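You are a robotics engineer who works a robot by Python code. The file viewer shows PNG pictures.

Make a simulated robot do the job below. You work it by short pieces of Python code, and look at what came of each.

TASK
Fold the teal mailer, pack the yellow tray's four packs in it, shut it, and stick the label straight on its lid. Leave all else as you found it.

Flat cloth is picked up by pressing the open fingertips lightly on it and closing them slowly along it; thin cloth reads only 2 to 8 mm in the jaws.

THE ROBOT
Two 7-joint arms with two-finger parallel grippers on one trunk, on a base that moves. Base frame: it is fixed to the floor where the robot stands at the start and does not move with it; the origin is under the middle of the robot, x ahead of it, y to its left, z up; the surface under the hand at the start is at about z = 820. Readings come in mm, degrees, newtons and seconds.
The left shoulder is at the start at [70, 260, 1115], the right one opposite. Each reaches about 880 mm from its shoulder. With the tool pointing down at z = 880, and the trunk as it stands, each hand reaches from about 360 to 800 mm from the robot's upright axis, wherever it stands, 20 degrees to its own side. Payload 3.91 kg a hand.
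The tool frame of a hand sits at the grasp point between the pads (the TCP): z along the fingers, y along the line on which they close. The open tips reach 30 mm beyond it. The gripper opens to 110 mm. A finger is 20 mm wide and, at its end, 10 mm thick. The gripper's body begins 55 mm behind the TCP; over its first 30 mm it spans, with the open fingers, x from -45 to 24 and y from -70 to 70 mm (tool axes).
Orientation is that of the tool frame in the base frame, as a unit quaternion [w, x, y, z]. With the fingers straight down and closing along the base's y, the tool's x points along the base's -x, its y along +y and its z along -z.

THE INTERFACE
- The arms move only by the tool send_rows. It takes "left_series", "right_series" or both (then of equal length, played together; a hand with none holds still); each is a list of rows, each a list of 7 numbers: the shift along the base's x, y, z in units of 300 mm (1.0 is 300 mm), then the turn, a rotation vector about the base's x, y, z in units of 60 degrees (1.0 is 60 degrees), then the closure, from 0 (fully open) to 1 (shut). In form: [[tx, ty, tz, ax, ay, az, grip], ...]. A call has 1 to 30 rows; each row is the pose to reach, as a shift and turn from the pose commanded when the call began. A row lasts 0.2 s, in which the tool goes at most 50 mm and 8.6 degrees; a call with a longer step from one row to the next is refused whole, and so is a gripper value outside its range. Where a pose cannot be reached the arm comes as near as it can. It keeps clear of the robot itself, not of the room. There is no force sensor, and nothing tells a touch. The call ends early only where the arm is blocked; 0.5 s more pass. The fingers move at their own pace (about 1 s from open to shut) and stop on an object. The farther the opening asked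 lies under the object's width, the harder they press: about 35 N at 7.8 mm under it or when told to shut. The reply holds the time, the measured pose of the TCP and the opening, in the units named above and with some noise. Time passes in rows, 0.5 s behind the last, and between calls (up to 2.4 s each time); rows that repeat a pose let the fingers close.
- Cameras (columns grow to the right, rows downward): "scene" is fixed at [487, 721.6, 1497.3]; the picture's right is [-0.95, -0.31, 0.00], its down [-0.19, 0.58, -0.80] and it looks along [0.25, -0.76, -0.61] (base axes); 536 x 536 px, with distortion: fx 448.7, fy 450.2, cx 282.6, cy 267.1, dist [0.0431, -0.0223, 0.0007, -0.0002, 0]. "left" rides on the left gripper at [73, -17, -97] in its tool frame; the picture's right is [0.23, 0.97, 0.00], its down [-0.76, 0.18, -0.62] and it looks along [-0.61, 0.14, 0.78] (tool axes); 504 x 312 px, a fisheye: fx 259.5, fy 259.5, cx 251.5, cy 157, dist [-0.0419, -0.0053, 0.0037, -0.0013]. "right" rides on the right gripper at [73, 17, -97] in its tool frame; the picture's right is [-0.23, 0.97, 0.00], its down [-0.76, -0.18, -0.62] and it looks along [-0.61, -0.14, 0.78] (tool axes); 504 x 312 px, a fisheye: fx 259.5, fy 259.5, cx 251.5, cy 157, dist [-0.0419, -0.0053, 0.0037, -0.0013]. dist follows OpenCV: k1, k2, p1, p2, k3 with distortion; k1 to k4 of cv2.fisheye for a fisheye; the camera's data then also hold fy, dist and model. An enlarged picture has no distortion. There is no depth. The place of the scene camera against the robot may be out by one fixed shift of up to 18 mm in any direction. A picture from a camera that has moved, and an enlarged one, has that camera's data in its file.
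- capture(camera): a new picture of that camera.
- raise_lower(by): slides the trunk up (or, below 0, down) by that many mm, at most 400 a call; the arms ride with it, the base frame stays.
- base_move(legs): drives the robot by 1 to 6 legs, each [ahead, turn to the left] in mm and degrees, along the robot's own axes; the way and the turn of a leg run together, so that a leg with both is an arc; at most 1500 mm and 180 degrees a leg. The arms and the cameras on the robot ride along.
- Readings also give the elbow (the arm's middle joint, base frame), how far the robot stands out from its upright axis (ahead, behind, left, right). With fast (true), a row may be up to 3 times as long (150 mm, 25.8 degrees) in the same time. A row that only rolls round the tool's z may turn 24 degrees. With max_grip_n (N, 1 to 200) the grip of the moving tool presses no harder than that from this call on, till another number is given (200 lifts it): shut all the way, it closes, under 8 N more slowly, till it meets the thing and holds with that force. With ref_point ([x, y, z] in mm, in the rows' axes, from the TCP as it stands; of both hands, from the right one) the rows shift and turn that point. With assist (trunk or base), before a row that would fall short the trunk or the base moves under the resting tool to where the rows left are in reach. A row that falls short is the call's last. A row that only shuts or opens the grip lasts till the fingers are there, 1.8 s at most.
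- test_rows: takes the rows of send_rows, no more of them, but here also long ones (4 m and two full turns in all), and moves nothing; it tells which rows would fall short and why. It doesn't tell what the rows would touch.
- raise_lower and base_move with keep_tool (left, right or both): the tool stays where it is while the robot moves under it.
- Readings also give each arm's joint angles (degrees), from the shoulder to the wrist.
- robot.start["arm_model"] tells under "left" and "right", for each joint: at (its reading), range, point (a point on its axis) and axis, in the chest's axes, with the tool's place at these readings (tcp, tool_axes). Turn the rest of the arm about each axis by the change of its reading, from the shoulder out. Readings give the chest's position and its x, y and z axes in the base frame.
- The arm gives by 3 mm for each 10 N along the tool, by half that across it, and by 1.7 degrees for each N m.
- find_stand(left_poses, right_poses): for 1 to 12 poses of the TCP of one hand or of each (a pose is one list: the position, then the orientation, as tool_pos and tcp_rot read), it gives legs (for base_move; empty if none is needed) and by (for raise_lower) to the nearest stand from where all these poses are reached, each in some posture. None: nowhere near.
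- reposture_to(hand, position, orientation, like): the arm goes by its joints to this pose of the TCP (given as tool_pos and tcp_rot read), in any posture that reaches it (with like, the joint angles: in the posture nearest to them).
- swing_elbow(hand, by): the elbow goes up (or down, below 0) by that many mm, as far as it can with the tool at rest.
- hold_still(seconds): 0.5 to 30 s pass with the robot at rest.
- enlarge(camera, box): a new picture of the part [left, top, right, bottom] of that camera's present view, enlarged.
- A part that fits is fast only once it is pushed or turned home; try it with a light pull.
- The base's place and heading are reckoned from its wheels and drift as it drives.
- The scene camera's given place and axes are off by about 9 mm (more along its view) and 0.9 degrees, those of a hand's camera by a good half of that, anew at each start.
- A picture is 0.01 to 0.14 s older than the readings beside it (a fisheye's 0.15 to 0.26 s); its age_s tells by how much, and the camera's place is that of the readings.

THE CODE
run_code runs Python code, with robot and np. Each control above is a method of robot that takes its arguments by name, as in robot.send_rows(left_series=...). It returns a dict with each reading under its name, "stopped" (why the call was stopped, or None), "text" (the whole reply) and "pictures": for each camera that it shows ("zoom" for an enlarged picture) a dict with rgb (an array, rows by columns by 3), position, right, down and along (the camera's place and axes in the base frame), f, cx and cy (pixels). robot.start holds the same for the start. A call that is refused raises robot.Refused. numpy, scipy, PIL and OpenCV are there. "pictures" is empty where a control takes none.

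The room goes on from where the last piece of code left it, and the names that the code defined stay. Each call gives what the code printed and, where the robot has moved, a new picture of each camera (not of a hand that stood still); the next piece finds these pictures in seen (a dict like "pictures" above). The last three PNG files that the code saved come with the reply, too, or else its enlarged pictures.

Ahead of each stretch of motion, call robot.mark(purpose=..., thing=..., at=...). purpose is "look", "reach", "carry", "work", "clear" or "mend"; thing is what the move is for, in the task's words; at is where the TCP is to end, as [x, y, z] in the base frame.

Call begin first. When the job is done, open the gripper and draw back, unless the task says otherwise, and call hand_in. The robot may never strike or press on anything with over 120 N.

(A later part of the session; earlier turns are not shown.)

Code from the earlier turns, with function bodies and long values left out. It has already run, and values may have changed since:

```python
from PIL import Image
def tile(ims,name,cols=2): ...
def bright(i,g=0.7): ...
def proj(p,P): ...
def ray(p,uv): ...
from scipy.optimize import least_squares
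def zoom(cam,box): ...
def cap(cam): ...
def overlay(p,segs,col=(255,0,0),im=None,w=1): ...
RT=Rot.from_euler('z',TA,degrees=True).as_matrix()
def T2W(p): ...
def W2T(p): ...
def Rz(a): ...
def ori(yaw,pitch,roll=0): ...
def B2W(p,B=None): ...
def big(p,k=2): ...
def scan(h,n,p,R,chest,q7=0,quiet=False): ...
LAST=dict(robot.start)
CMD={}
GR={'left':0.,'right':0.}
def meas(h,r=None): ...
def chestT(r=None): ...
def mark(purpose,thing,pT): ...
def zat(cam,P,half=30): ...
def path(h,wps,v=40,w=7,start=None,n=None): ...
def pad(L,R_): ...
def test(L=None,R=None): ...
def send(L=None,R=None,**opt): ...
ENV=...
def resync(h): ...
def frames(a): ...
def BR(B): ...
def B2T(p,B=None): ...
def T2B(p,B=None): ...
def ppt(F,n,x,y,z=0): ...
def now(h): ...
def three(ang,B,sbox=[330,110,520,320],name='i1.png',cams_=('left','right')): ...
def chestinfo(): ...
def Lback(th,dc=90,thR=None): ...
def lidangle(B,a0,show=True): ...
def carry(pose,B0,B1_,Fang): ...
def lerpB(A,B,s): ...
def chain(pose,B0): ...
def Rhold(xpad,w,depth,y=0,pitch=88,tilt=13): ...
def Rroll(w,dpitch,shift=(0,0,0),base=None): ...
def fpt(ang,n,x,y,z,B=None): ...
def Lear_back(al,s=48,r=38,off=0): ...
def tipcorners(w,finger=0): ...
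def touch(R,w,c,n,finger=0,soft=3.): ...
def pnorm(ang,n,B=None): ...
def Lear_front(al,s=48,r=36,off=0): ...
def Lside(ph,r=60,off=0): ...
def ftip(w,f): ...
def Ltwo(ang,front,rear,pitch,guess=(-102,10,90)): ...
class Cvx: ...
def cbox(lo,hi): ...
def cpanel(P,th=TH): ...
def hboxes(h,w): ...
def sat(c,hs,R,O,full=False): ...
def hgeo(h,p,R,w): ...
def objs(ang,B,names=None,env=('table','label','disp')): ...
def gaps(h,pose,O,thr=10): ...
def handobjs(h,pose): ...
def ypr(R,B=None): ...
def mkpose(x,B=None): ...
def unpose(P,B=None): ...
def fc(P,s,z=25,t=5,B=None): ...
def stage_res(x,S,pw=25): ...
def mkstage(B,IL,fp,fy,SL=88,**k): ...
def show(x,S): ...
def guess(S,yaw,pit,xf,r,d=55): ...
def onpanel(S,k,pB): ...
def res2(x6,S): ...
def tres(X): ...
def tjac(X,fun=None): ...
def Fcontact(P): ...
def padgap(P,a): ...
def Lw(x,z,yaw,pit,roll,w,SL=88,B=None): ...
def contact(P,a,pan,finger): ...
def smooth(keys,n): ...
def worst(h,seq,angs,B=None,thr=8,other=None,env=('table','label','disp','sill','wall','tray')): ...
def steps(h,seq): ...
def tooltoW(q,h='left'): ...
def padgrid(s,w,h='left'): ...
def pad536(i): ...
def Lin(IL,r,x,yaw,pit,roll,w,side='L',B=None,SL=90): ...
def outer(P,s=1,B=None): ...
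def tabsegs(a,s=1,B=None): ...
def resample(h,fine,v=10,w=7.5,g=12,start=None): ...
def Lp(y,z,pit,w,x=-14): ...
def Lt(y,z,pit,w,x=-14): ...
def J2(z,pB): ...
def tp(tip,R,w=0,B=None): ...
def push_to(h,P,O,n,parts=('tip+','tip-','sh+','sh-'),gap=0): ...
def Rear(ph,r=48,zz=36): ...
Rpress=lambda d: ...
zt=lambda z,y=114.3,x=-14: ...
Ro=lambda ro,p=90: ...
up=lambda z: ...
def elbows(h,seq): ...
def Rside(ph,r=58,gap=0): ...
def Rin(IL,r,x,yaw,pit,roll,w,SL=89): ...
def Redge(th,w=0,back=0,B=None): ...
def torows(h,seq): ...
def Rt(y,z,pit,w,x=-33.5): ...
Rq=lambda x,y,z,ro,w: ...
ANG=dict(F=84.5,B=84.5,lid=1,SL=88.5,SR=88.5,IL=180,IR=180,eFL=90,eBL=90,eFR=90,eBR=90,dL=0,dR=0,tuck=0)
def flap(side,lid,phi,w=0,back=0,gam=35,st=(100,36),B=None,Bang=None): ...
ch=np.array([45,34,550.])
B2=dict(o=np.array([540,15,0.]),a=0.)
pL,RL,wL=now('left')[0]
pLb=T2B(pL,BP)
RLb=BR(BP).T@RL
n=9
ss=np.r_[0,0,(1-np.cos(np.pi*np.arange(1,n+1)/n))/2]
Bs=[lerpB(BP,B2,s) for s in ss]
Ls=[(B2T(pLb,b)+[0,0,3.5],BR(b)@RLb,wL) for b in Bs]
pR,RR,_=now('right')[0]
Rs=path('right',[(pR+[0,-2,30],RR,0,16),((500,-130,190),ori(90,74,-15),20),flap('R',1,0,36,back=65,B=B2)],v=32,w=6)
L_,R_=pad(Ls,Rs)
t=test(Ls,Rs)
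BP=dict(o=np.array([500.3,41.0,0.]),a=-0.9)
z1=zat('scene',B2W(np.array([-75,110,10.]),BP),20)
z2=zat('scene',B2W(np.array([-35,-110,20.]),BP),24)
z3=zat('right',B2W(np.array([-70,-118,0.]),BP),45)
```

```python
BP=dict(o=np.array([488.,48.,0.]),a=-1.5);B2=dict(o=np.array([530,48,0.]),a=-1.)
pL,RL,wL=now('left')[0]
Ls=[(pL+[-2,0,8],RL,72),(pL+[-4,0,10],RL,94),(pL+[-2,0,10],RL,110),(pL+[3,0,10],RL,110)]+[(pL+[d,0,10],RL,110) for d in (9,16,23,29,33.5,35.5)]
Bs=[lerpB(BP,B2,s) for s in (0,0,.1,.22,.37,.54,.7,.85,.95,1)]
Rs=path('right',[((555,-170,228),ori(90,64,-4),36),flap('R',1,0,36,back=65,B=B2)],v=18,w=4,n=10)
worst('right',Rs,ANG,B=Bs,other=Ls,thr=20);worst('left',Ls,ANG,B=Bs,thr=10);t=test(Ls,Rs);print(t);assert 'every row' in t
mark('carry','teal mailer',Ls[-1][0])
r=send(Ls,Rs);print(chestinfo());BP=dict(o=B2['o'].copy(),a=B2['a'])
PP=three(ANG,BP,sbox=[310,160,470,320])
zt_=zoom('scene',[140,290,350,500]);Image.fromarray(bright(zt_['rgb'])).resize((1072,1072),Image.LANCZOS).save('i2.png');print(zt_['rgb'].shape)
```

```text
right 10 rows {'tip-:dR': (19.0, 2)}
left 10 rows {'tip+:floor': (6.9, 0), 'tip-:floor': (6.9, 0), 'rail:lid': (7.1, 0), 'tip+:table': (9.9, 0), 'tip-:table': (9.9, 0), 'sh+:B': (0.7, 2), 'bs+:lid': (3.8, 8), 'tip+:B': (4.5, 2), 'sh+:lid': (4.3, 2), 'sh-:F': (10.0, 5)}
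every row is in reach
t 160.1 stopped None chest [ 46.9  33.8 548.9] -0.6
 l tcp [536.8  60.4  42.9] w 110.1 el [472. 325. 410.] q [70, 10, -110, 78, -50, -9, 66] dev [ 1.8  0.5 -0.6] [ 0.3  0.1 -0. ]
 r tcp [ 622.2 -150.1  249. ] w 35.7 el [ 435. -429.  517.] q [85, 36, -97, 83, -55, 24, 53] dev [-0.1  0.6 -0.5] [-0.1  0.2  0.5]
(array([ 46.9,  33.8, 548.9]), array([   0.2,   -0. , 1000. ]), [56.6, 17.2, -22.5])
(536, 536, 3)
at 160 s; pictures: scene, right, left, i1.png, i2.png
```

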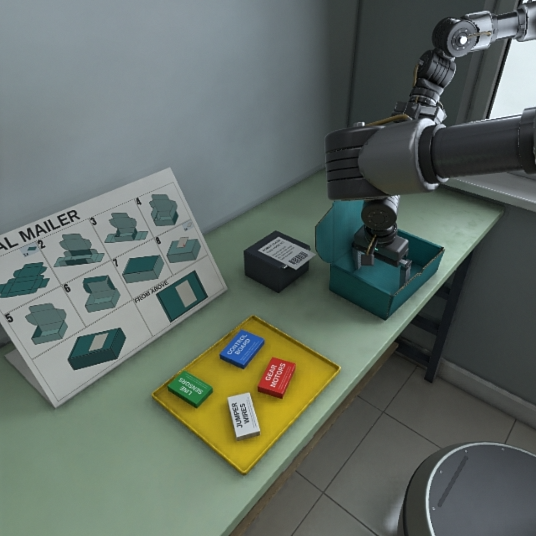

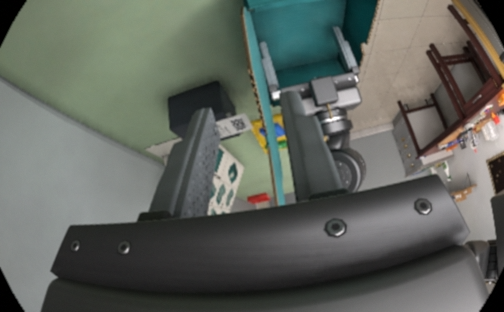

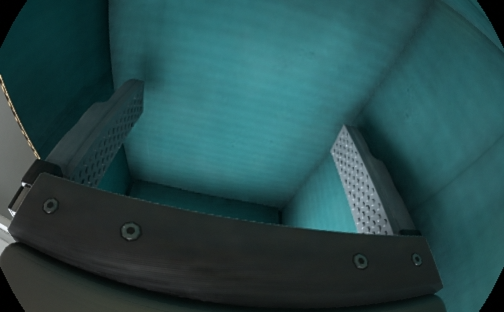

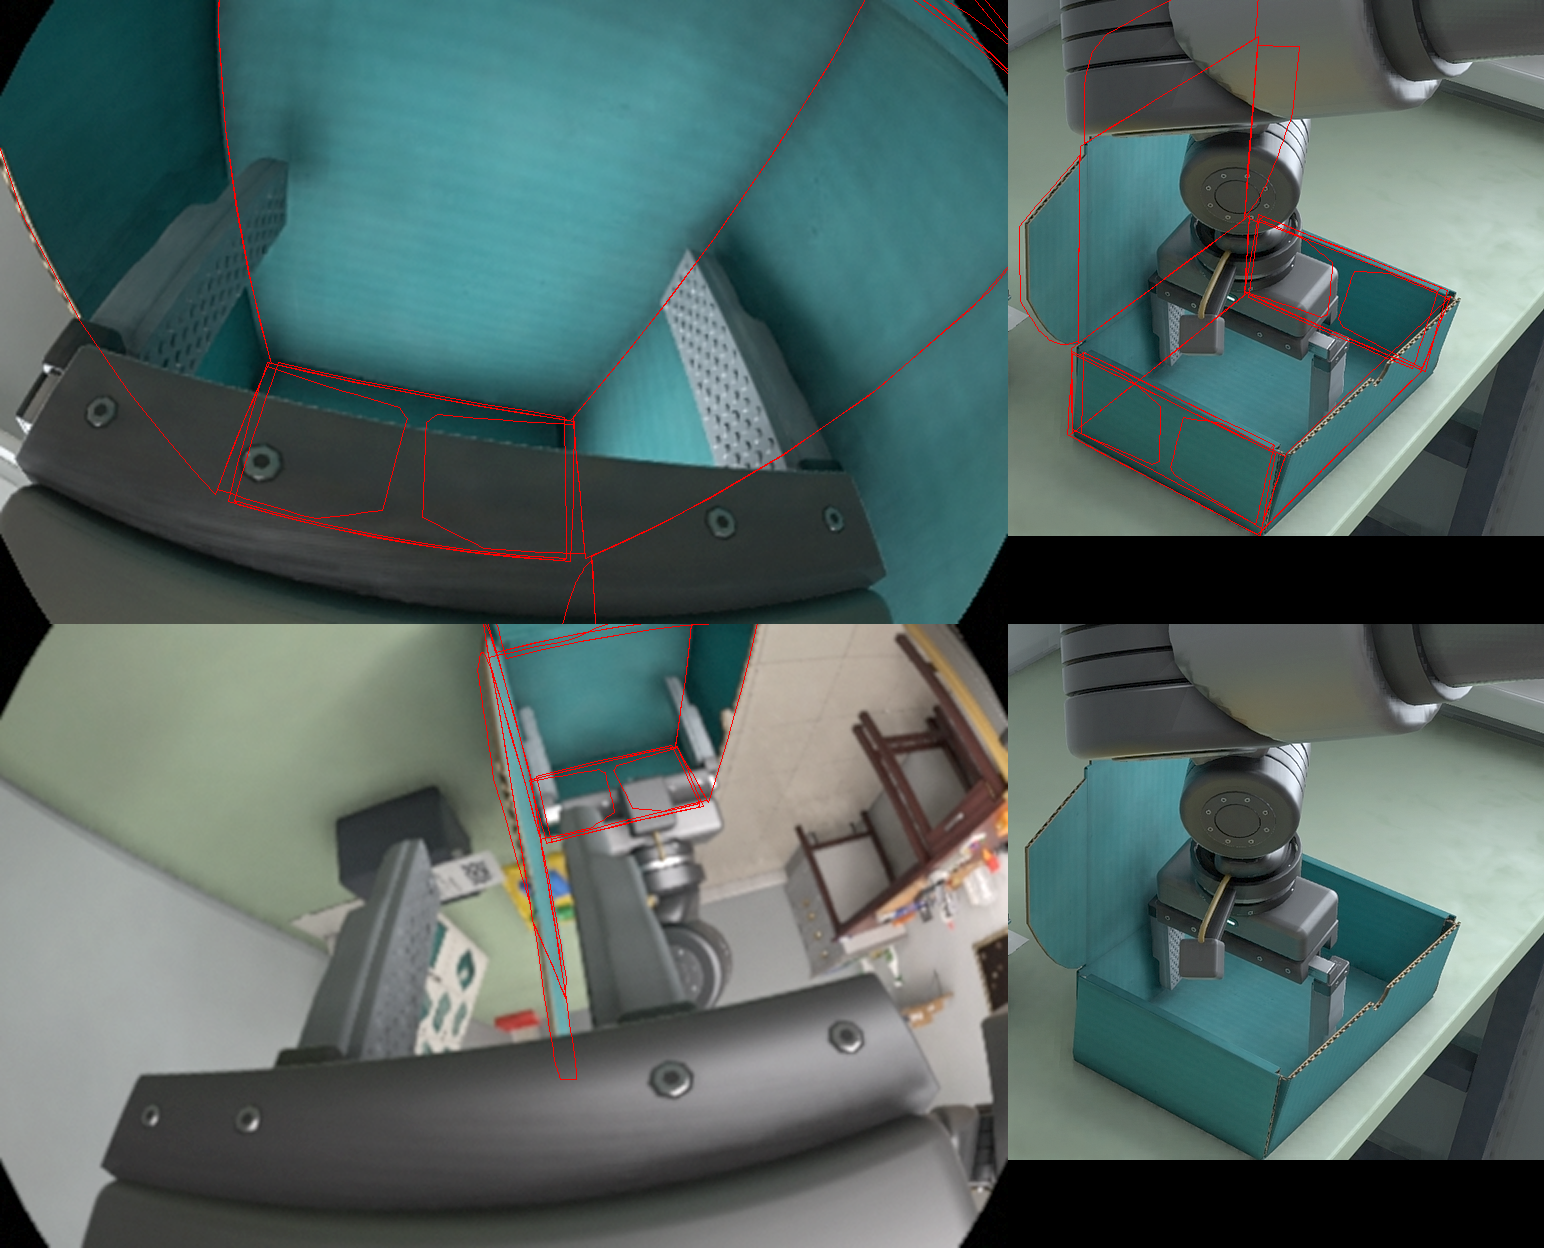

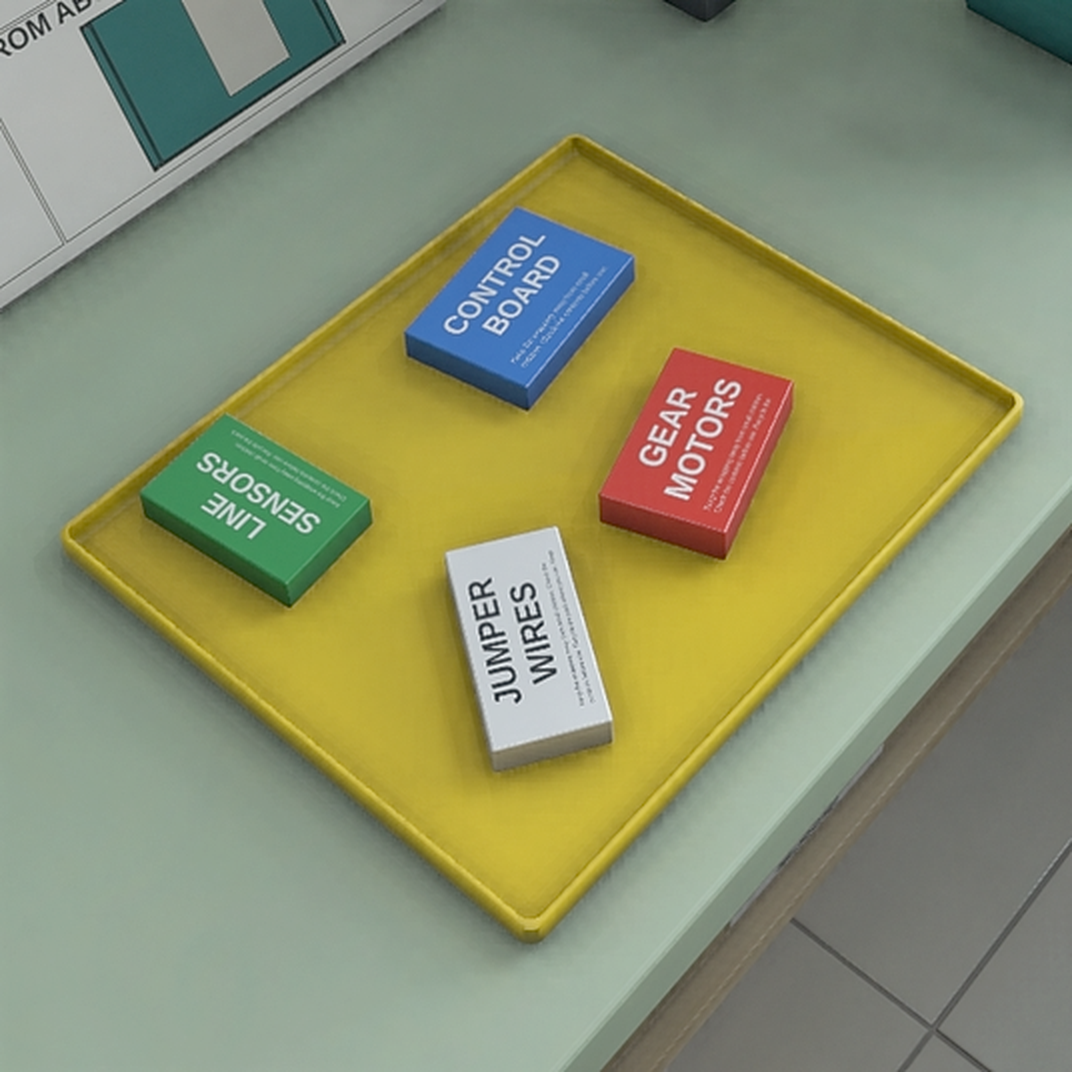

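```python
BP=dict(o=np.array([527.5,48,0.]),a=-1.0)
px={'blue':([(517,208),(635,252),(527,383),(404,334)],{1:(635,277),2:(528,409),3:(407,357)}),
'red':([(674,349),(795,378),(725,531),(598,494)],{1:(793,404),2:(724,559),3:(599,520)}),
'green':([(223,415),(370,501),(286,581),(139,493)],{1:(372,526),2:(290,606),3:(144,516)}),
'white':([(444,552),(556,527),(612,719),(492,749)],{2:(612,742),3:(495,771)})}
h2=lambda uv:(np.array(uv,float)+.5)/2-.5
def pcorn(x,z0=2.5):
    u,v,a,L,W,H=x;C=np.array([[1,1],[1,-1],[-1,-1],[-1,1]])*[L/2,W/2];C=np.c_[C,np.zeros(4)]@Rz(a).T+[u,v,z0];return C+[0,0,H],C
def onzT(p,uv,z):
    o=W2T(p['position']);d=RT.T@ray(p,uv);return o+d*(z-o[2])/d[2]
PK={};segs=[]
for n,(tp_,bt) in px.items():
    Q=np.array([onzT(zt_,h2(c),19) for c in tp_]);c=Q.mean(0);e=Q[0]-Q[3];a=np.degrees(np.arctan2(e[1],e[0]))
    def res(x):
        T_,B_=pcorn(x);return np.r_[(proj(zt_,T2W(T_))-h2(tp_)).ravel(),(proj(zt_,T2W(B_[list(bt)]))-h2(list(bt.values()))).ravel()]
    s=least_squares(res,[c[0],c[1],a,np.linalg.norm(e),np.linalg.norm(Q[0]-Q[1]),16]);PK[n]=s.x;print(n,s.x.round(1),np.abs(s.fun).max().round(1),pcorn(s.x)[0][:,:2].round().tolist())
print('rim',[onzT(zt_,h2(c),15).round() for c in ((573,137),(1021,401),(531,925),(64,531))])
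print('floor corners',[onzT(zt_,h2(c),2.5).round() for c in ((575,158),(80,545))])
zd=zoom('scene',[235,220,325,310]);zb=zoom('scene',[0,160,240,400]);tile([bright(zd['rgb']),bright(zb['rgb'])],'i1.png')
```

```text
blue [627.  429.7 -78.5  77.9  54.6  13.3] 1.6 [[662.0, 397.0], [608.0, 386.0], [593.0, 462.0], [646.0, 473.0]]
red [528.6 439.2 -70.   73.8  47.6  14.2] 1.7 [[564.0, 413.0], [519.0, 396.0], [494.0, 466.0], [538.0, 482.0]]
green [630.9 561.  -83.4  42.1  69.4  13.3] 1.3 [[668.0, 544.0], [599.0, 536.0], [594.0, 578.0], [663.0, 586.0]]
white [519.  539.  -33.3  78.8  39.2  12.5] 0.5 [[563.0, 534.0], [541.0, 501.0], [475.0, 544.0], [497.0, 577.0]]
rim [array([673., 352.,  15.]), array([449., 349.,  15.]), array([447., 611.,  15.]), array([670., 613.,  15.])]
floor corners [array([673., 352.,   2.]), array([670., 609.,   2.])]
at 160 s; pictures: i1.png
```

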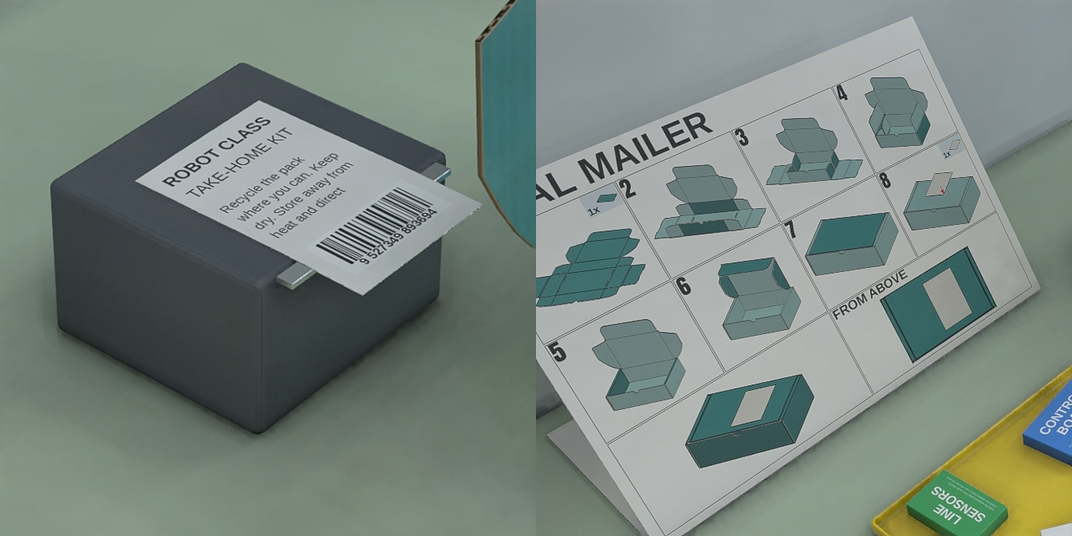

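```python
def Rv(psi,lean=0): return ori(-90+psi,90-lean,0)
ch=chestT()[0]
for n,p,R in (('red',(528.6,439,36),Rv(20)),('blue',(627,430,36),Rv(-78.5)),('green',(631,561,36),Rv(-83.4)),('white',(519,539,36),Rv(56.7)),('boxR',(527,4,37),Rv(-1)),('boxRup',(527,4,135),Rv(-1)),('boxL',(527,92,37),Rv(-1)),('boxLup',(527,92,135),Rv(-1))): scan('left',n,p,R,ch)
resync('left');pL,RL,_=now('left')[0]
Ls=path('left',[(pL+[-5,0,12],RL,92,12),((526,75,105),Rv(-1,11),70),((524,170,140),Rv(3,8),66),((526,340,135),Rv(14,3),66),((528.6,439,92),Rv(20),66)],v=42)
worst('left',Ls,ANG,other=now('right'),thr=10);t=test(Ls,None);print(t);assert 'every row' in t
mark('reach','red pack (gear motors)',(528.6,439,36))
r=send(Ls,None)
pl=big(cap('left'))
def pksegs(x,z0=2.5): T_,B_=pcorn(x,z0);return [T2W(np.r_[T_,T_[:1]]),T2W(np.r_[B_,B_[:1]])]
im=overlay(pl,sum([pksegs(x) for x in PK.values()],[]),im=bright(pl['rgb'],.9));tile([bright(pl['rgb'],.9),im],'i1.png',1)
```

```text
l red          sw 70..110 (ev 543..) best 110 m31 q[71, 46, -112, 82, -53, -8, 56] el [379. 548. 446.]
l blue         sw -100..-10 (ev 292..) best -10 m18 q[40, 2, 13, 47, 66, -83, 114] el [383. 315. 279.]
l green        none [  68.   29. -125.   22.  -50.   31.  -73.] 0.1536074461831145
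l white        sw -20..0 (ev 380..) best -10 m15 q[18, 10, 30, 79, -2, -100, -63] el [254. 377. 205.]
l boxR         none [ 23. -15. -24.  68. -34. -97. -29.] 0.12896869635842637
l boxRup       sw 100..110 (ev 226..) best 110 m13 q[81, -7, -108, 76, -71, -5, 82] el [482. 220. 479.]
l boxL         sw -10..30 (ev 199..) best 10 m14 q[17, -7, -27, 83, 6, -101, -69] el [250. 231. 199.]
l boxLup       sw 100..110 (ev 315..) best 110 m14 q[82, 6, -109, 89, -70, -8, 82] el [491. 307. 486.]
left 12 rows {'sh+:B': (9.6, 0)}
every row is in reach
t 163.0 stopped None chest [ 46.8  32.7 547.9] -0.6
 l tcp [528.4 439.3  92.8] w 66.1 el [378. 563. 486.] q [80, 50, -115, 92, -57, -8, 61] dev [-0.2  0.3  0.8] [ 0.3  0.  -0.2]
at 163 s; pictures: scene, left, i1.png
```

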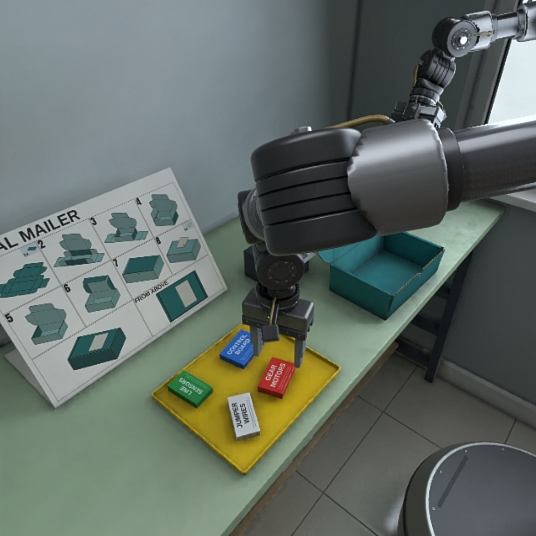

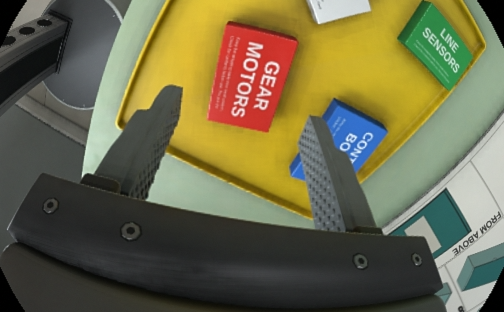

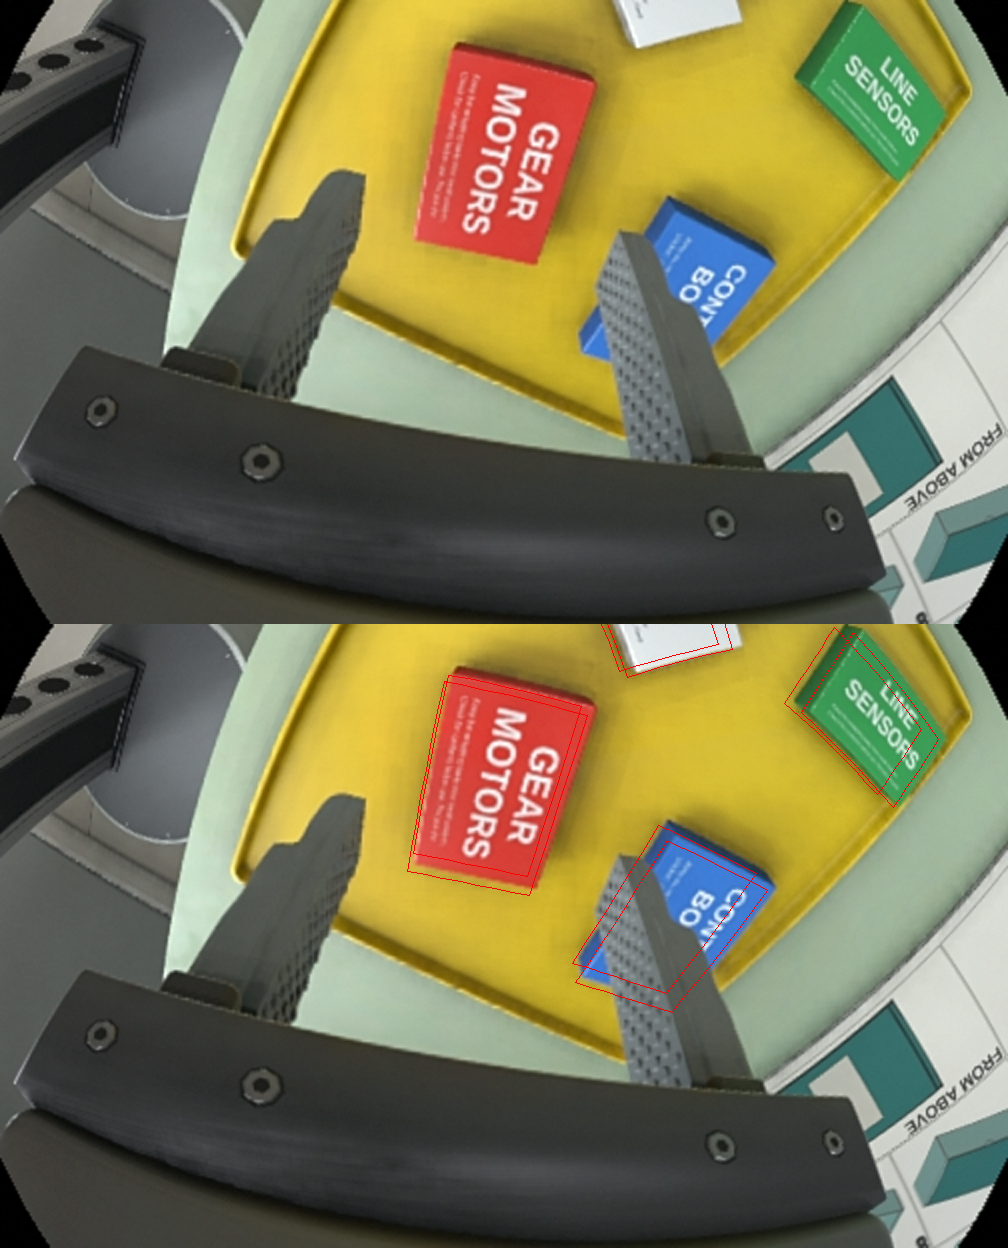

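```python
pxl={'red':{0:(537,264),1:(416,239),2:(452,51),3:(595,86)},'green':{0:(900,180),1:(808,91),3:(945,115)},'blue':{2:(674,210),3:(775,264),1:(581,351)},'white':{1:(635,48),0:(742,22)}}
def tri2(p1,a,p2,b):
    o1,o2=W2T(p1['position']),W2T(p2['position']);d1,d2=RT.T@ray(p1,a),RT.T@ray(p2,b);s=np.linalg.lstsq(np.c_[d1,-d2],o2-o1,rcond=None)[0];A,B_=o1+s[0]*d1,o2+s[1]*d2;return (A+B_)/2,np.linalg.norm(A-B_)
for n in pxl:
    print(n,[(tri2(zt_,h2(px[n][0][i]),pl,c)[0].round(1).tolist(),round(tri2(zt_,h2(px[n][0][i]),pl,c)[1],1)) for i,c in pxl[n].items()])
    for z in (17,20): print('   L on',z,[ (onzT(pl,c,z)-pcorn(PK[n])[0][i])[:2].round(1).tolist() for i,c in pxl[n].items()])
zs=[zoom('scene',b) for b in ([250,350,305,405],[215,322,270,377])];tile([bright(z['rgb']) for z in zs],'i1.png')
```

```text
red [([560.8, 418.5, 21.6], np.float64(3.5)), ([519.5, 397.8, 15.7], np.float64(5.3)), ([493.5, 468.4, 19.9], np.float64(3.1)), ([537.1, 485.0, 21.1], np.float64(2.0))]
   L on 17 [[0.3, 4.9], [0.9, 5.2], [0.8, 3.3], [0.7, 3.1]]
   L on 20 [[-1.0, 6.3], [0.4, 6.9], [0.8, 3.9], [-0.1, 3.4]]
green [([663.6, 546.7, 21.4], np.float64(0.4)), ([598.3, 536.8, 18.5], np.float64(3.2)), ([660.8, 587.5, 19.8], np.float64(1.7))]
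   L on 17 [[0.7, 3.8], [2.3, 1.2], [1.9, 3.3]]
   L on 20 [[-2.4, 3.0], [0.4, 0.5], [-1.1, 1.7]]
blue [([585.6, 468.6, 28.1], np.float64(0.2)), ([642.0, 477.4, 22.0], np.float64(0.8)), ([554.2, 442.7, 95.8], np.float64(1.2))]
   L on 17 [[-0.6, 3.9], [1.0, 3.3], [-1.6, 5.8]]
   L on 20 [[-2.3, 4.5], [-1.8, 3.7], [-3.6, 7.7]]
white [([539.9, 503.4, 18.8], np.float64(2.1)), ([561.7, 536.0, 19.5], np.float64(2.1))]
   L on 17 [[0.3, 2.9], [1.2, 3.1]]
   L on 20 [[-0.6, 2.9], [-0.1, 2.5]]
at 163 s; pictures: i1.png
```

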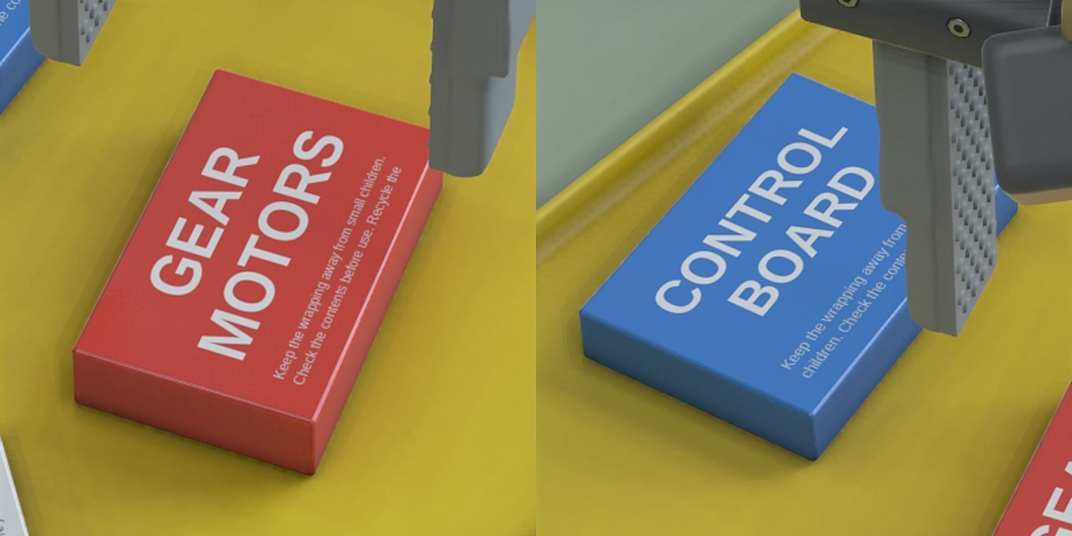

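```python
for z,n,d in ((zs[0],'red',(-2,50)),(zs[1],'blue',(3,45))):
    c=pcorn(PK[n])[0][2];J=proj(z,T2W(c-[0,0,1]))-proj(z,T2W(c));print(n,round(float(np.dot(J,d)/np.dot(J,J)),1))
for n in PK: PK[n][:2]+=[0.3,3]
resync('left')
def carry_rows(p0,psi0,w,pB,zpl,psi1=-1):
    p0=np.array(p0,float);p1=B2T((pB[0],pB[1],zpl),BP)
    return path('left',[(p0+[-1,-1,30],Rv(psi0),w,18),((0.55*p0[0]+0.45*525,0.6*p0[1]+0.4*270,122),Rv(psi0*.55+psi1*.45),w),((523,255,138),Rv(psi1+(psi0-psi1)*.15),w),((p1[0]-2,p1[1]+28,128),Rv(psi1),w),(p1+[0,0,42],Rv(psi1),w,30),(p1+[0,0,8],Rv(psi1),w,20),(p1,Rv(psi1),w,8)],v=44,w=7.5,start=(p0,Rv(psi0),w))
g=np.r_[PK['red'][:2],37.5]
Ld=path('left',[(g+[0,0,12],Rv(20),64,24),(g,Rv(20),64,10)])+[(g,Rv(20),42)]
Lc=carry_rows(g,20,42,(-1,-44),37.3);worst('left',Lc,ANG,other=now('right'),thr=10);t=test(Ld+Lc,None);print(len(Lc),t);assert 'every row' in t
mark('reach','red pack (gear motors)',g);r=send(Ld,None)
assert 44<LAST['left_width']<51
mark('carry','red pack (gear motors)',Lc[-1][0]);r=send(Lc,None);print(chestinfo())
PP=three(ANG,BP,sbox=[310,160,470,320],cams_=('left',))
```

```text
red 14.4
blue 13.1
left 17 rows {'tip+:tray': (6.8, 0), 'tip-:tray': (6.8, 0), 'tip+:floor': (4.3, 16), 'tip-:floor': (4.3, 16), 'tip+:table': (7.3, 16), 'tip-:table': (7.3, 16)}
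17 every row is in reach
t 165.1 stopped None chest [ 46.5  32.6 547.9] -0.6
 l tcp [527.5 440.   37.6] w 47.1 el [382. 550. 452.] q [73, 47, -115, 84, -51, -7, 57] dev [-1.4 -2.2  0.1] [-0.3 -0.   0.4]
t 168.9 stopped None chest [ 46.5  32.5 551.6] -0.6
 l tcp [524.1   3.9  36.4] w 47.1 el [463. 202. 420.] q [71, -9, -116, 62, -61, -7, 73] dev [-1.7 -0.2 -0.9] [-0.5  0.2 -0.1]
(array([ 46.5,  32.5, 551.6]), array([   0.3,   -0.4, 1000. ]), [56.6, 17.2, -22.5])
at 169 s; pictures: scene, left, i1.png
```

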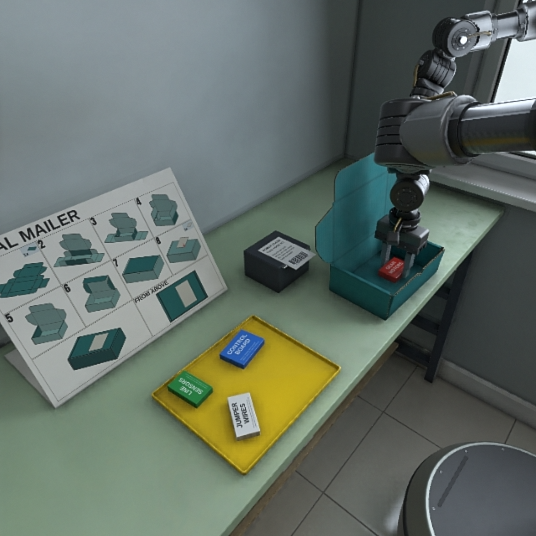

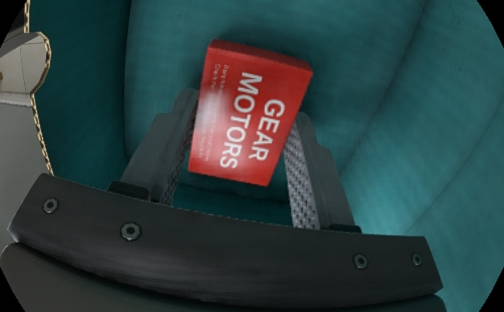

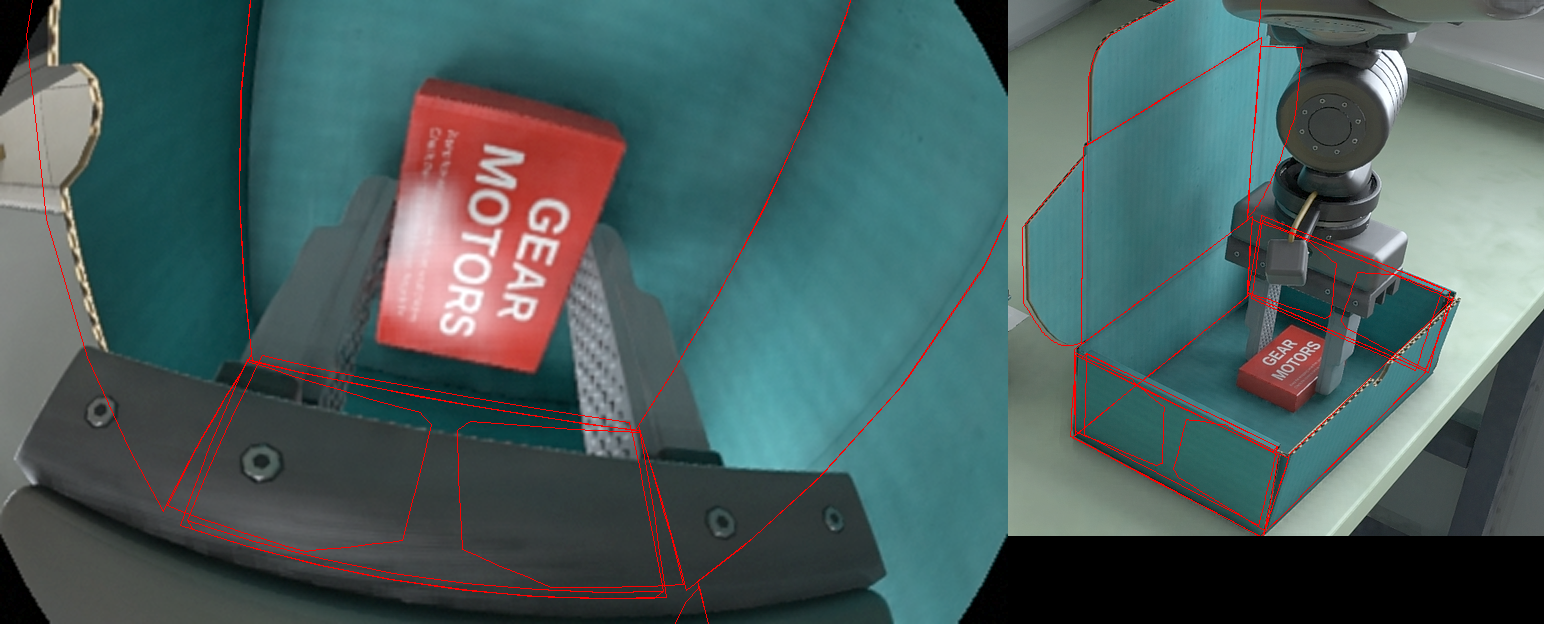

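```python
ENV['tray']=((449,346,0),(678,615,4))
def Pv(tip,psi,lean,w): R=Rv(psi,lean);return np.array(tip,float)-30*R[:,2],R,w
def fetch(n,psi,lean,wopen,wrel,ztip):
    pL,RL,_=now('left')[0];t0=pL+30*RL[:,2];g=np.r_[PK[n][:2],ztip];l0=90-ypr(RL,dict(o=np.zeros(3),a=0))[1];f=lambda s:-1+(psi+1)*s;li=lambda s:l0+(lean-l0)*s
    return [(pL,RL,wrel)]+path('left',[Pv(t0+[0,0,22],-1,l0,wrel)+(16,),Pv((t0[0]-2,t0[1]+22,92),f(.04),li(.05),wrel),Pv((522,235,108),f(.35),li(.4),(wrel+wopen)/2),Pv((0.7*g[0]+0.3*525,0.7*g[1]+0.3*270,88),f(.85),li(.9),wopen),Pv(g+[0,0,42],psi,lean,wopen)],v=44,w=7.8,start=(pL,RL,wrel))
def place(n,psi,lean,w,ztip,pB,zpl):
    g=np.r_[PK[n][:2],ztip];t1=B2T((pB[0],pB[1],zpl),BP);f=lambda s:psi+(-1-psi)*s
    down=path('left',[Pv(g+[0,0,12],psi,lean,110*(1-GR['left']))+(18,),Pv(g,psi,lean,110*(1-GR['left']))+(9,)])+[Pv(g,psi,lean,w)]
    car=path('left',[Pv(g+[-1,-1,30],psi,lean,w)+(18,),Pv((0.55*g[0]+0.45*525,0.6*g[1]+0.4*270,92),f(.35),lean,w),Pv((523,255,108),f(.75),lean,w),Pv((t1[0]-2,t1[1]+28,100),-1,lean,w),Pv(t1+[0,0,36],-1,lean,w)+(30,),Pv(t1+[0,0,8],-1,lean,w)+(20,),Pv(t1,-1,lean,w)+(8,)],v=44,w=7.8,start=Pv(g,psi,lean,w))
    return down,car
Ls=fetch('blue',101.5,12,96,62,9.5);worst('left',Ls,ANG,other=now('right'),thr=10);t=test(Ls,None);print(len(Ls),t);assert 'every row' in t
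mark('reach','blue pack (control board)',Pv(np.r_[PK['blue'][:2],9.5],101.5,12,0)[0]);r=send(Ls,None)
pl=big(cap('left'));im=overlay(pl,pksegs(PK['blue'],4)+pksegs(PK['green'],4)+pksegs(PK['white'],4),im=bright(pl['rgb'],.9));tile([im],'i1.png',1)
```

```text
left 19 rows {'tip+:floor': (4.3, 0), 'tip-:floor': (4.3, 0), 'tip+:table': (7.3, 0), 'tip-:table': (7.3, 0)}
19 every row is in reach
t 173.7 stopped None chest [ 48.   33.  551.4] -0.6
 l tcp [619.  432.2  80.9] w 96.2 el [389. 538. 448.] q [70, 45, -100, 78, -54, -17, 132] dev [-2.2  0.7  0. ] [-0.  -0.1  0. ]
at 174 s; pictures: scene, left, i1.png
```

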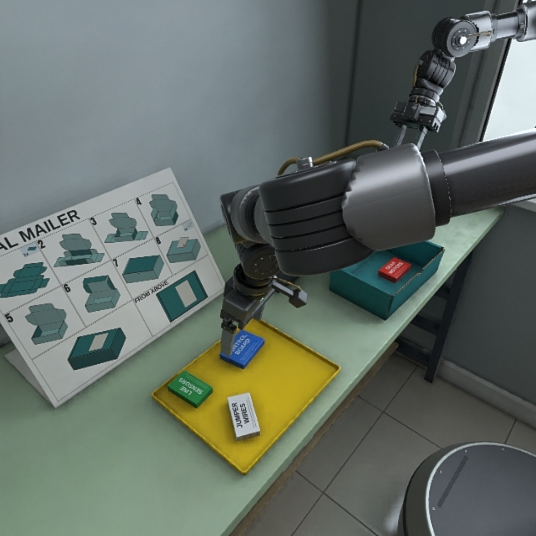

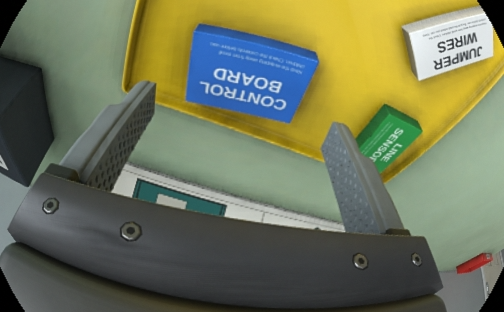

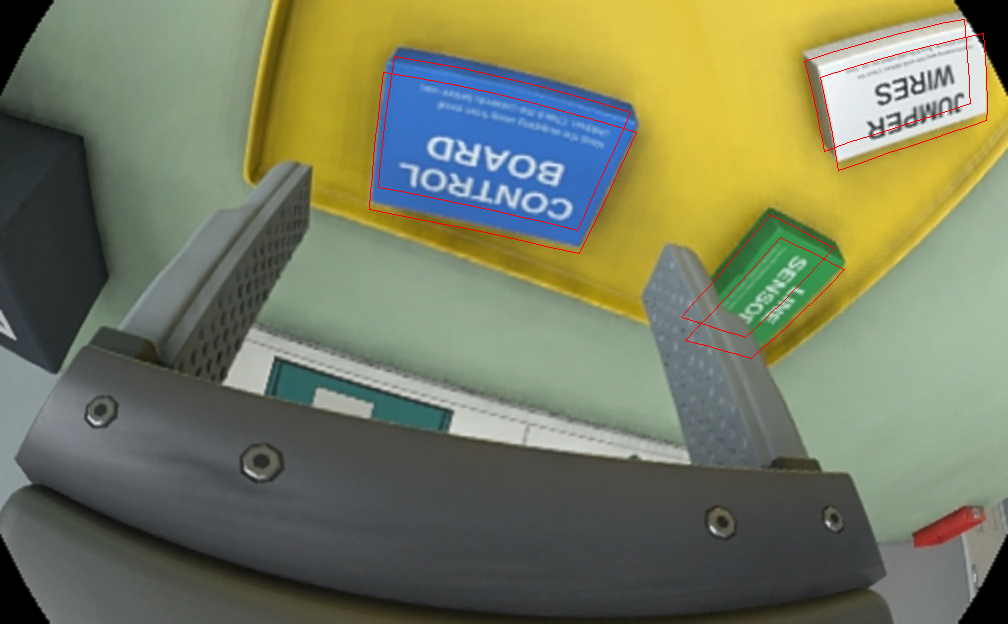

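```python
dn,car=place('blue',101.5,12,73,9.5,(1,44),9.8)
worst('left',car,ANG,other=now('right'),thr=10);t=test(dn+car,None);print(len(car),t);assert 'every row' in t
r=send(dn,None);assert 75<LAST['left_width']<82
mark('carry','blue pack (control board)',car[-1][0]);r=send(car,None);print(chestinfo())
PP=three(ANG,BP,sbox=[310,160,470,320],cams_=('left',))
```

```text
left 24 rows {'tip+:floor': (4.7, 23), 'tip-:floor': (4.7, 23), 'tip+:table': (7.7, 23), 'tip-:table': (7.7, 23)}
24 every row is in reach
t 175.5 stopped None chest [ 47.7  33.  551.4] -0.6
 l tcp [618.8 432.8  39.8] w 77.1 el [393. 521. 421.] q [66, 42, -100, 71, -49, -16, 128] dev [-2.4  1.3  0.9] [ 0.  -0.2 -0.1]
t 180.8 stopped None chest [ 46.1  32.6 549.2] -0.6
 l tcp [528.2  97.7  39.2] w 77.1 el [470. 354. 408.] q [70, 14, -110, 82, -51, -11, 65] dev [-1.2 -0.5  0. ] [-0.3  0.   0.2]
(array([ 46.1,  32.6, 549.2]), array([   0.1,    0. , 1000. ]), [56.6, 17.2, -22.5])
at 181 s; pictures: scene, left, i1.png
```

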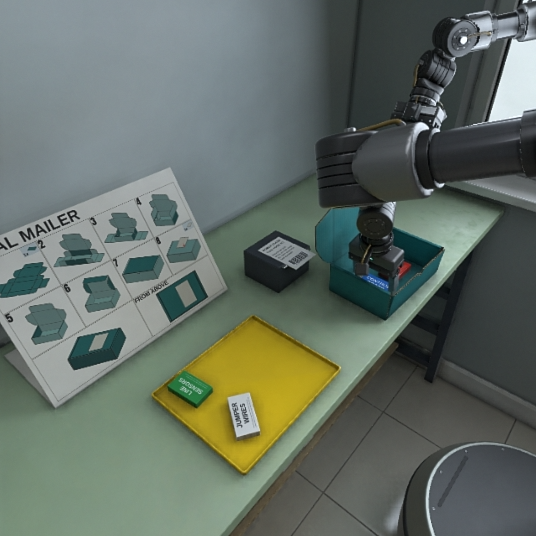

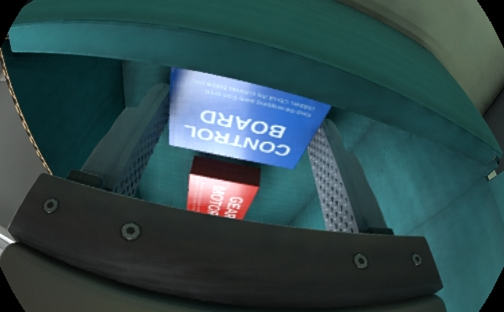

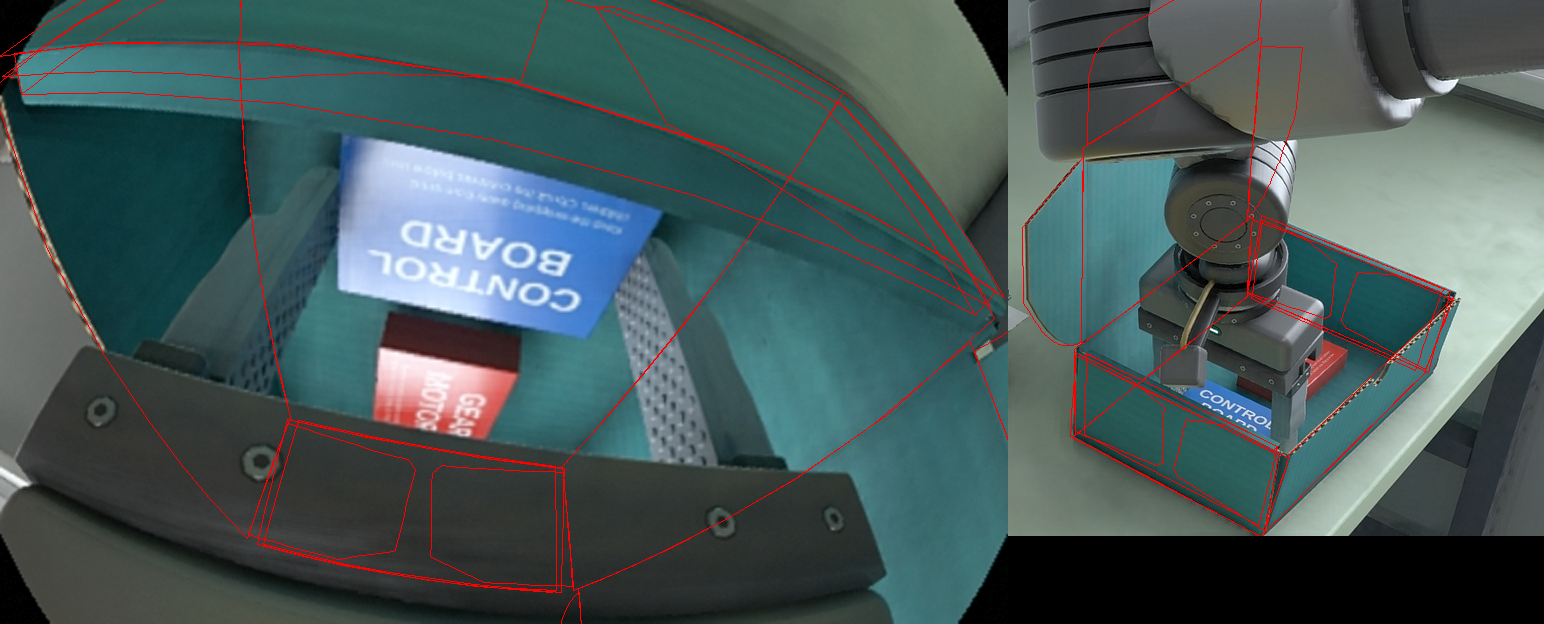

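```python
def onepack(n,label,psi,lean,wopen,wrel,wgrip,wlim,pB,zpl):
    Ls=fetch(n,psi,lean,wopen,wrel,9.3);g=np.r_[PK[n][:2],9.3]
    dn=path('left',[Pv(g+[0,0,12],psi,lean,wopen)+(18,),Pv(g,psi,lean,wopen)+(9,)],start=Ls[-1])+[Pv(g,psi,lean,wgrip)]
    _,car=place(n,psi,lean,wgrip,9.3,pB,zpl)
    worst('left',Ls+dn+car,ANG,other=now('right'),thr=10)
    for s in (Ls+dn,Ls[::3]+dn+car[::2]+car[-1:]): t=test(s,None);print(len(s),t);assert 'every row' in t
    mark('reach',label,dn[-1][0]);r=send(Ls+dn,None);assert wlim[0]<LAST['left_width']<wlim[1]
    mark('carry',label,car[-1][0]);r=send(car,None);print(chestinfo())
onepack('white','white pack (jumper wires)',56.7,10,58,91,34,(36,43),(-2,-42),24.2)
PP=three(ANG,BP,sbox=[310,160,470,320],cams_=('left',))
```

```text
left 38 rows {'tip+:floor': (4.7, 0), 'tip-:floor': (4.7, 0), 'tip+:table': (7.6, 16), 'tip-:table': (7.6, 16), 'tip+:tray': (3.6, 16), 'tip-:tray': (3.6, 16)}
18 every row is in reach
20 every row is in reach
t 185.6 stopped None chest [ 46.2  32.6 549.1] -0.6
 l tcp [514.9 544.   36.9] w 38.9 el [304. 612. 456.] q [66, 62, -109, 80, -38, -2, 75] dev [-0.1 -0.9 -2. ] [-0.3 -0.2  0.1]
t 190.0 stopped None chest [ 46.3  32.3 549. ] -0.6
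 l tcp [524.5  11.4  54.7] w 38.9 el [473. 264. 418.] q [71, 0, -110, 74, -56, -10, 72] dev [-0.4  0.2  0.9] [-0.3  0.1  0.2]
(array([ 46.3,  32.3, 549. ]), array([   0.3,   -0.2, 1000. ]), [56.6, 17.2, -22.5])
at 190 s; pictures: scene, left, i1.png
```

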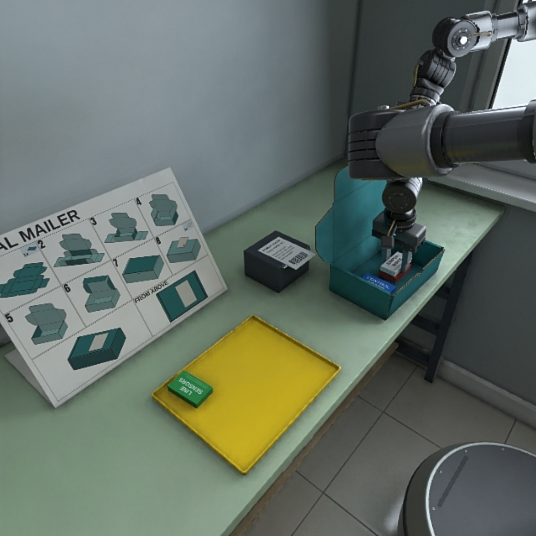

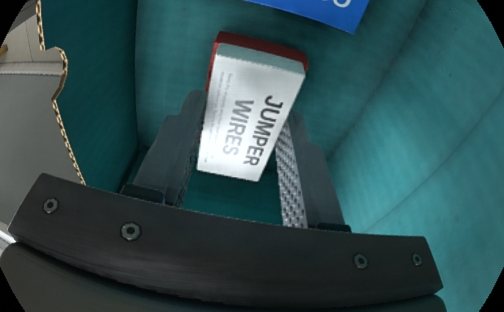

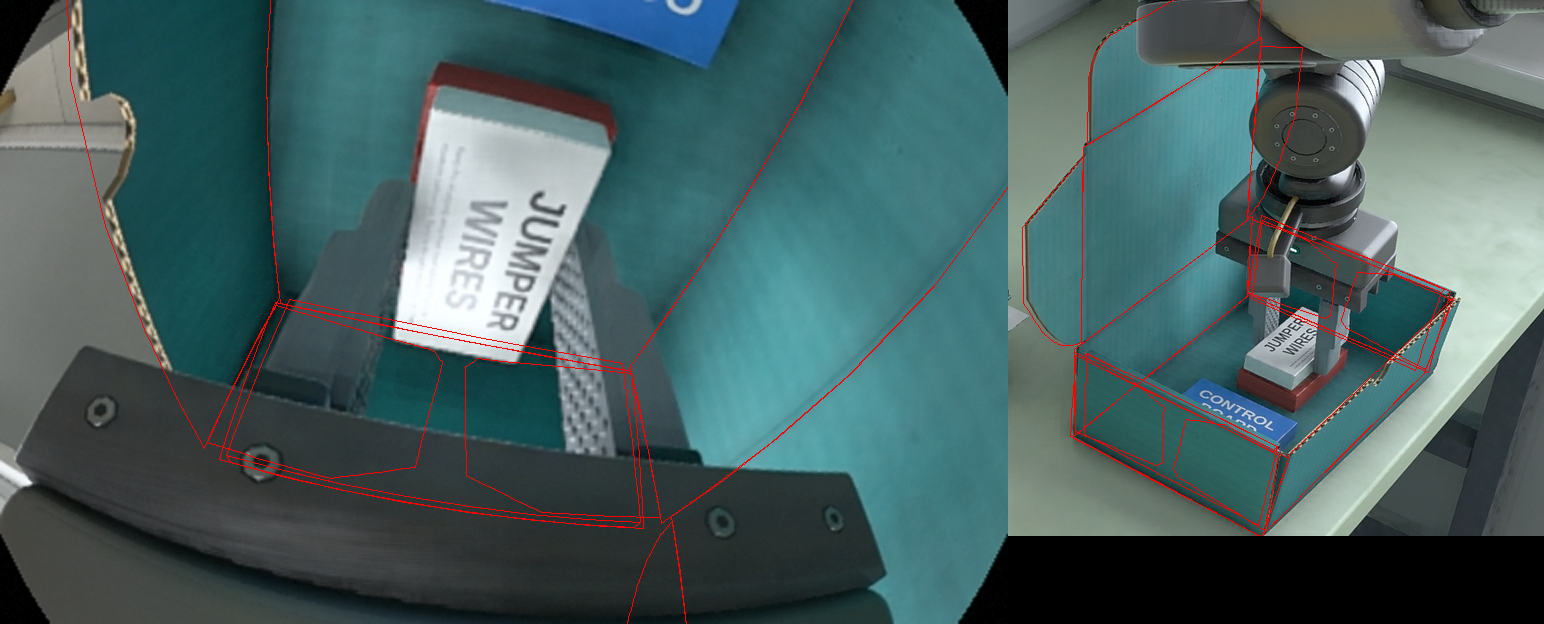

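```python
pL,RL,wL=now('left')[0];r=send([(pL-[0,0,2.8],RL,wL)],None)
def onepack(n,label,psi,lean,wopen,wrel,wgrip,wlim,pB,hbelow):
    Ls=fetch(n,psi,lean,wopen,wrel,9.3);g=np.r_[PK[n][:2],9.8]
    dn=path('left',[Pv(g+[0,0,12],psi,lean,wopen)+(18,),Pv(g,psi,lean,wopen)+(9,)],start=Ls[-1])+[Pv(g,psi,lean,wgrip)]
    _,car=place(n,psi,lean,wgrip,9.8,pB,9.8+hbelow)
    worst('left',Ls+dn+car,ANG,other=now('right'),thr=10)
    for s in (Ls+dn,Ls[::3]+dn+car[::2]+car[-1:]): t=test(s,None);print(len(s),t);assert 'every row' in t
    mark('reach',label,dn[-1][0]);r=send(Ls+dn,None);assert wlim[0]<LAST['left_width']<wlim[1]
    dz=meas('left')[0][2]-CMD['left'][0][2];_,car=place(n,psi,lean,wgrip,9.8,pB,9.8+hbelow+dz-.3)
    mark('carry',label,car[-1][0]);r=send(car,None);print(chestinfo())
onepack('green','green pack (line sensors)',96.6,14,58,53,37,(39,46),(0,44),13.1)
PP=three(ANG,BP,sbox=[310,160,470,320],cams_=('left',))
```

```text
t 190.7 stopped None chest [ 46.3  32.2 549. ] -0.6
 l tcp [523.6   8.7  51.9] w 38.9 el [473. 263. 413.] q [71, 0, -110, 74, -56, -10, 72] dev [-1.2 -2.5  0.9] [-0.3  0.1  0.2]
left 45 rows {'tip+:table': (7.4, 20), 'tip-:table': (7.4, 20), 'tip+:tray': (3.4, 20), 'tip-:tray': (3.4, 20)}
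22 every row is in reach
23 every row is in reach
t 196.6 stopped None chest [ 46.1  32.7 548.7] -0.6
 l tcp [622.6 562.2  37.6] w 42.4 el [363. 558. 427.] q [64, 49, -101, 57, -42, -2, 107] dev [-1.3 -1.  -1.3] [-0.2 -0.4 -0.1]
t 201.5 stopped None chest [ 46.3  33.1 549.6] -0.6
 l tcp [526.9  99.3  51. ] w 42.4 el [467. 364. 414.] q [70, 16, -109, 85, -50, -11, 65] dev [-1.5  0.   0.6] [-0.2  0.2  0.2]
(array([ 46.3,  33.1, 549.6]), array([   0.1,   -0.1, 1000. ]), [56.6, 17.2, -22.5])
at 202 s; pictures: scene, left, i1.png
```

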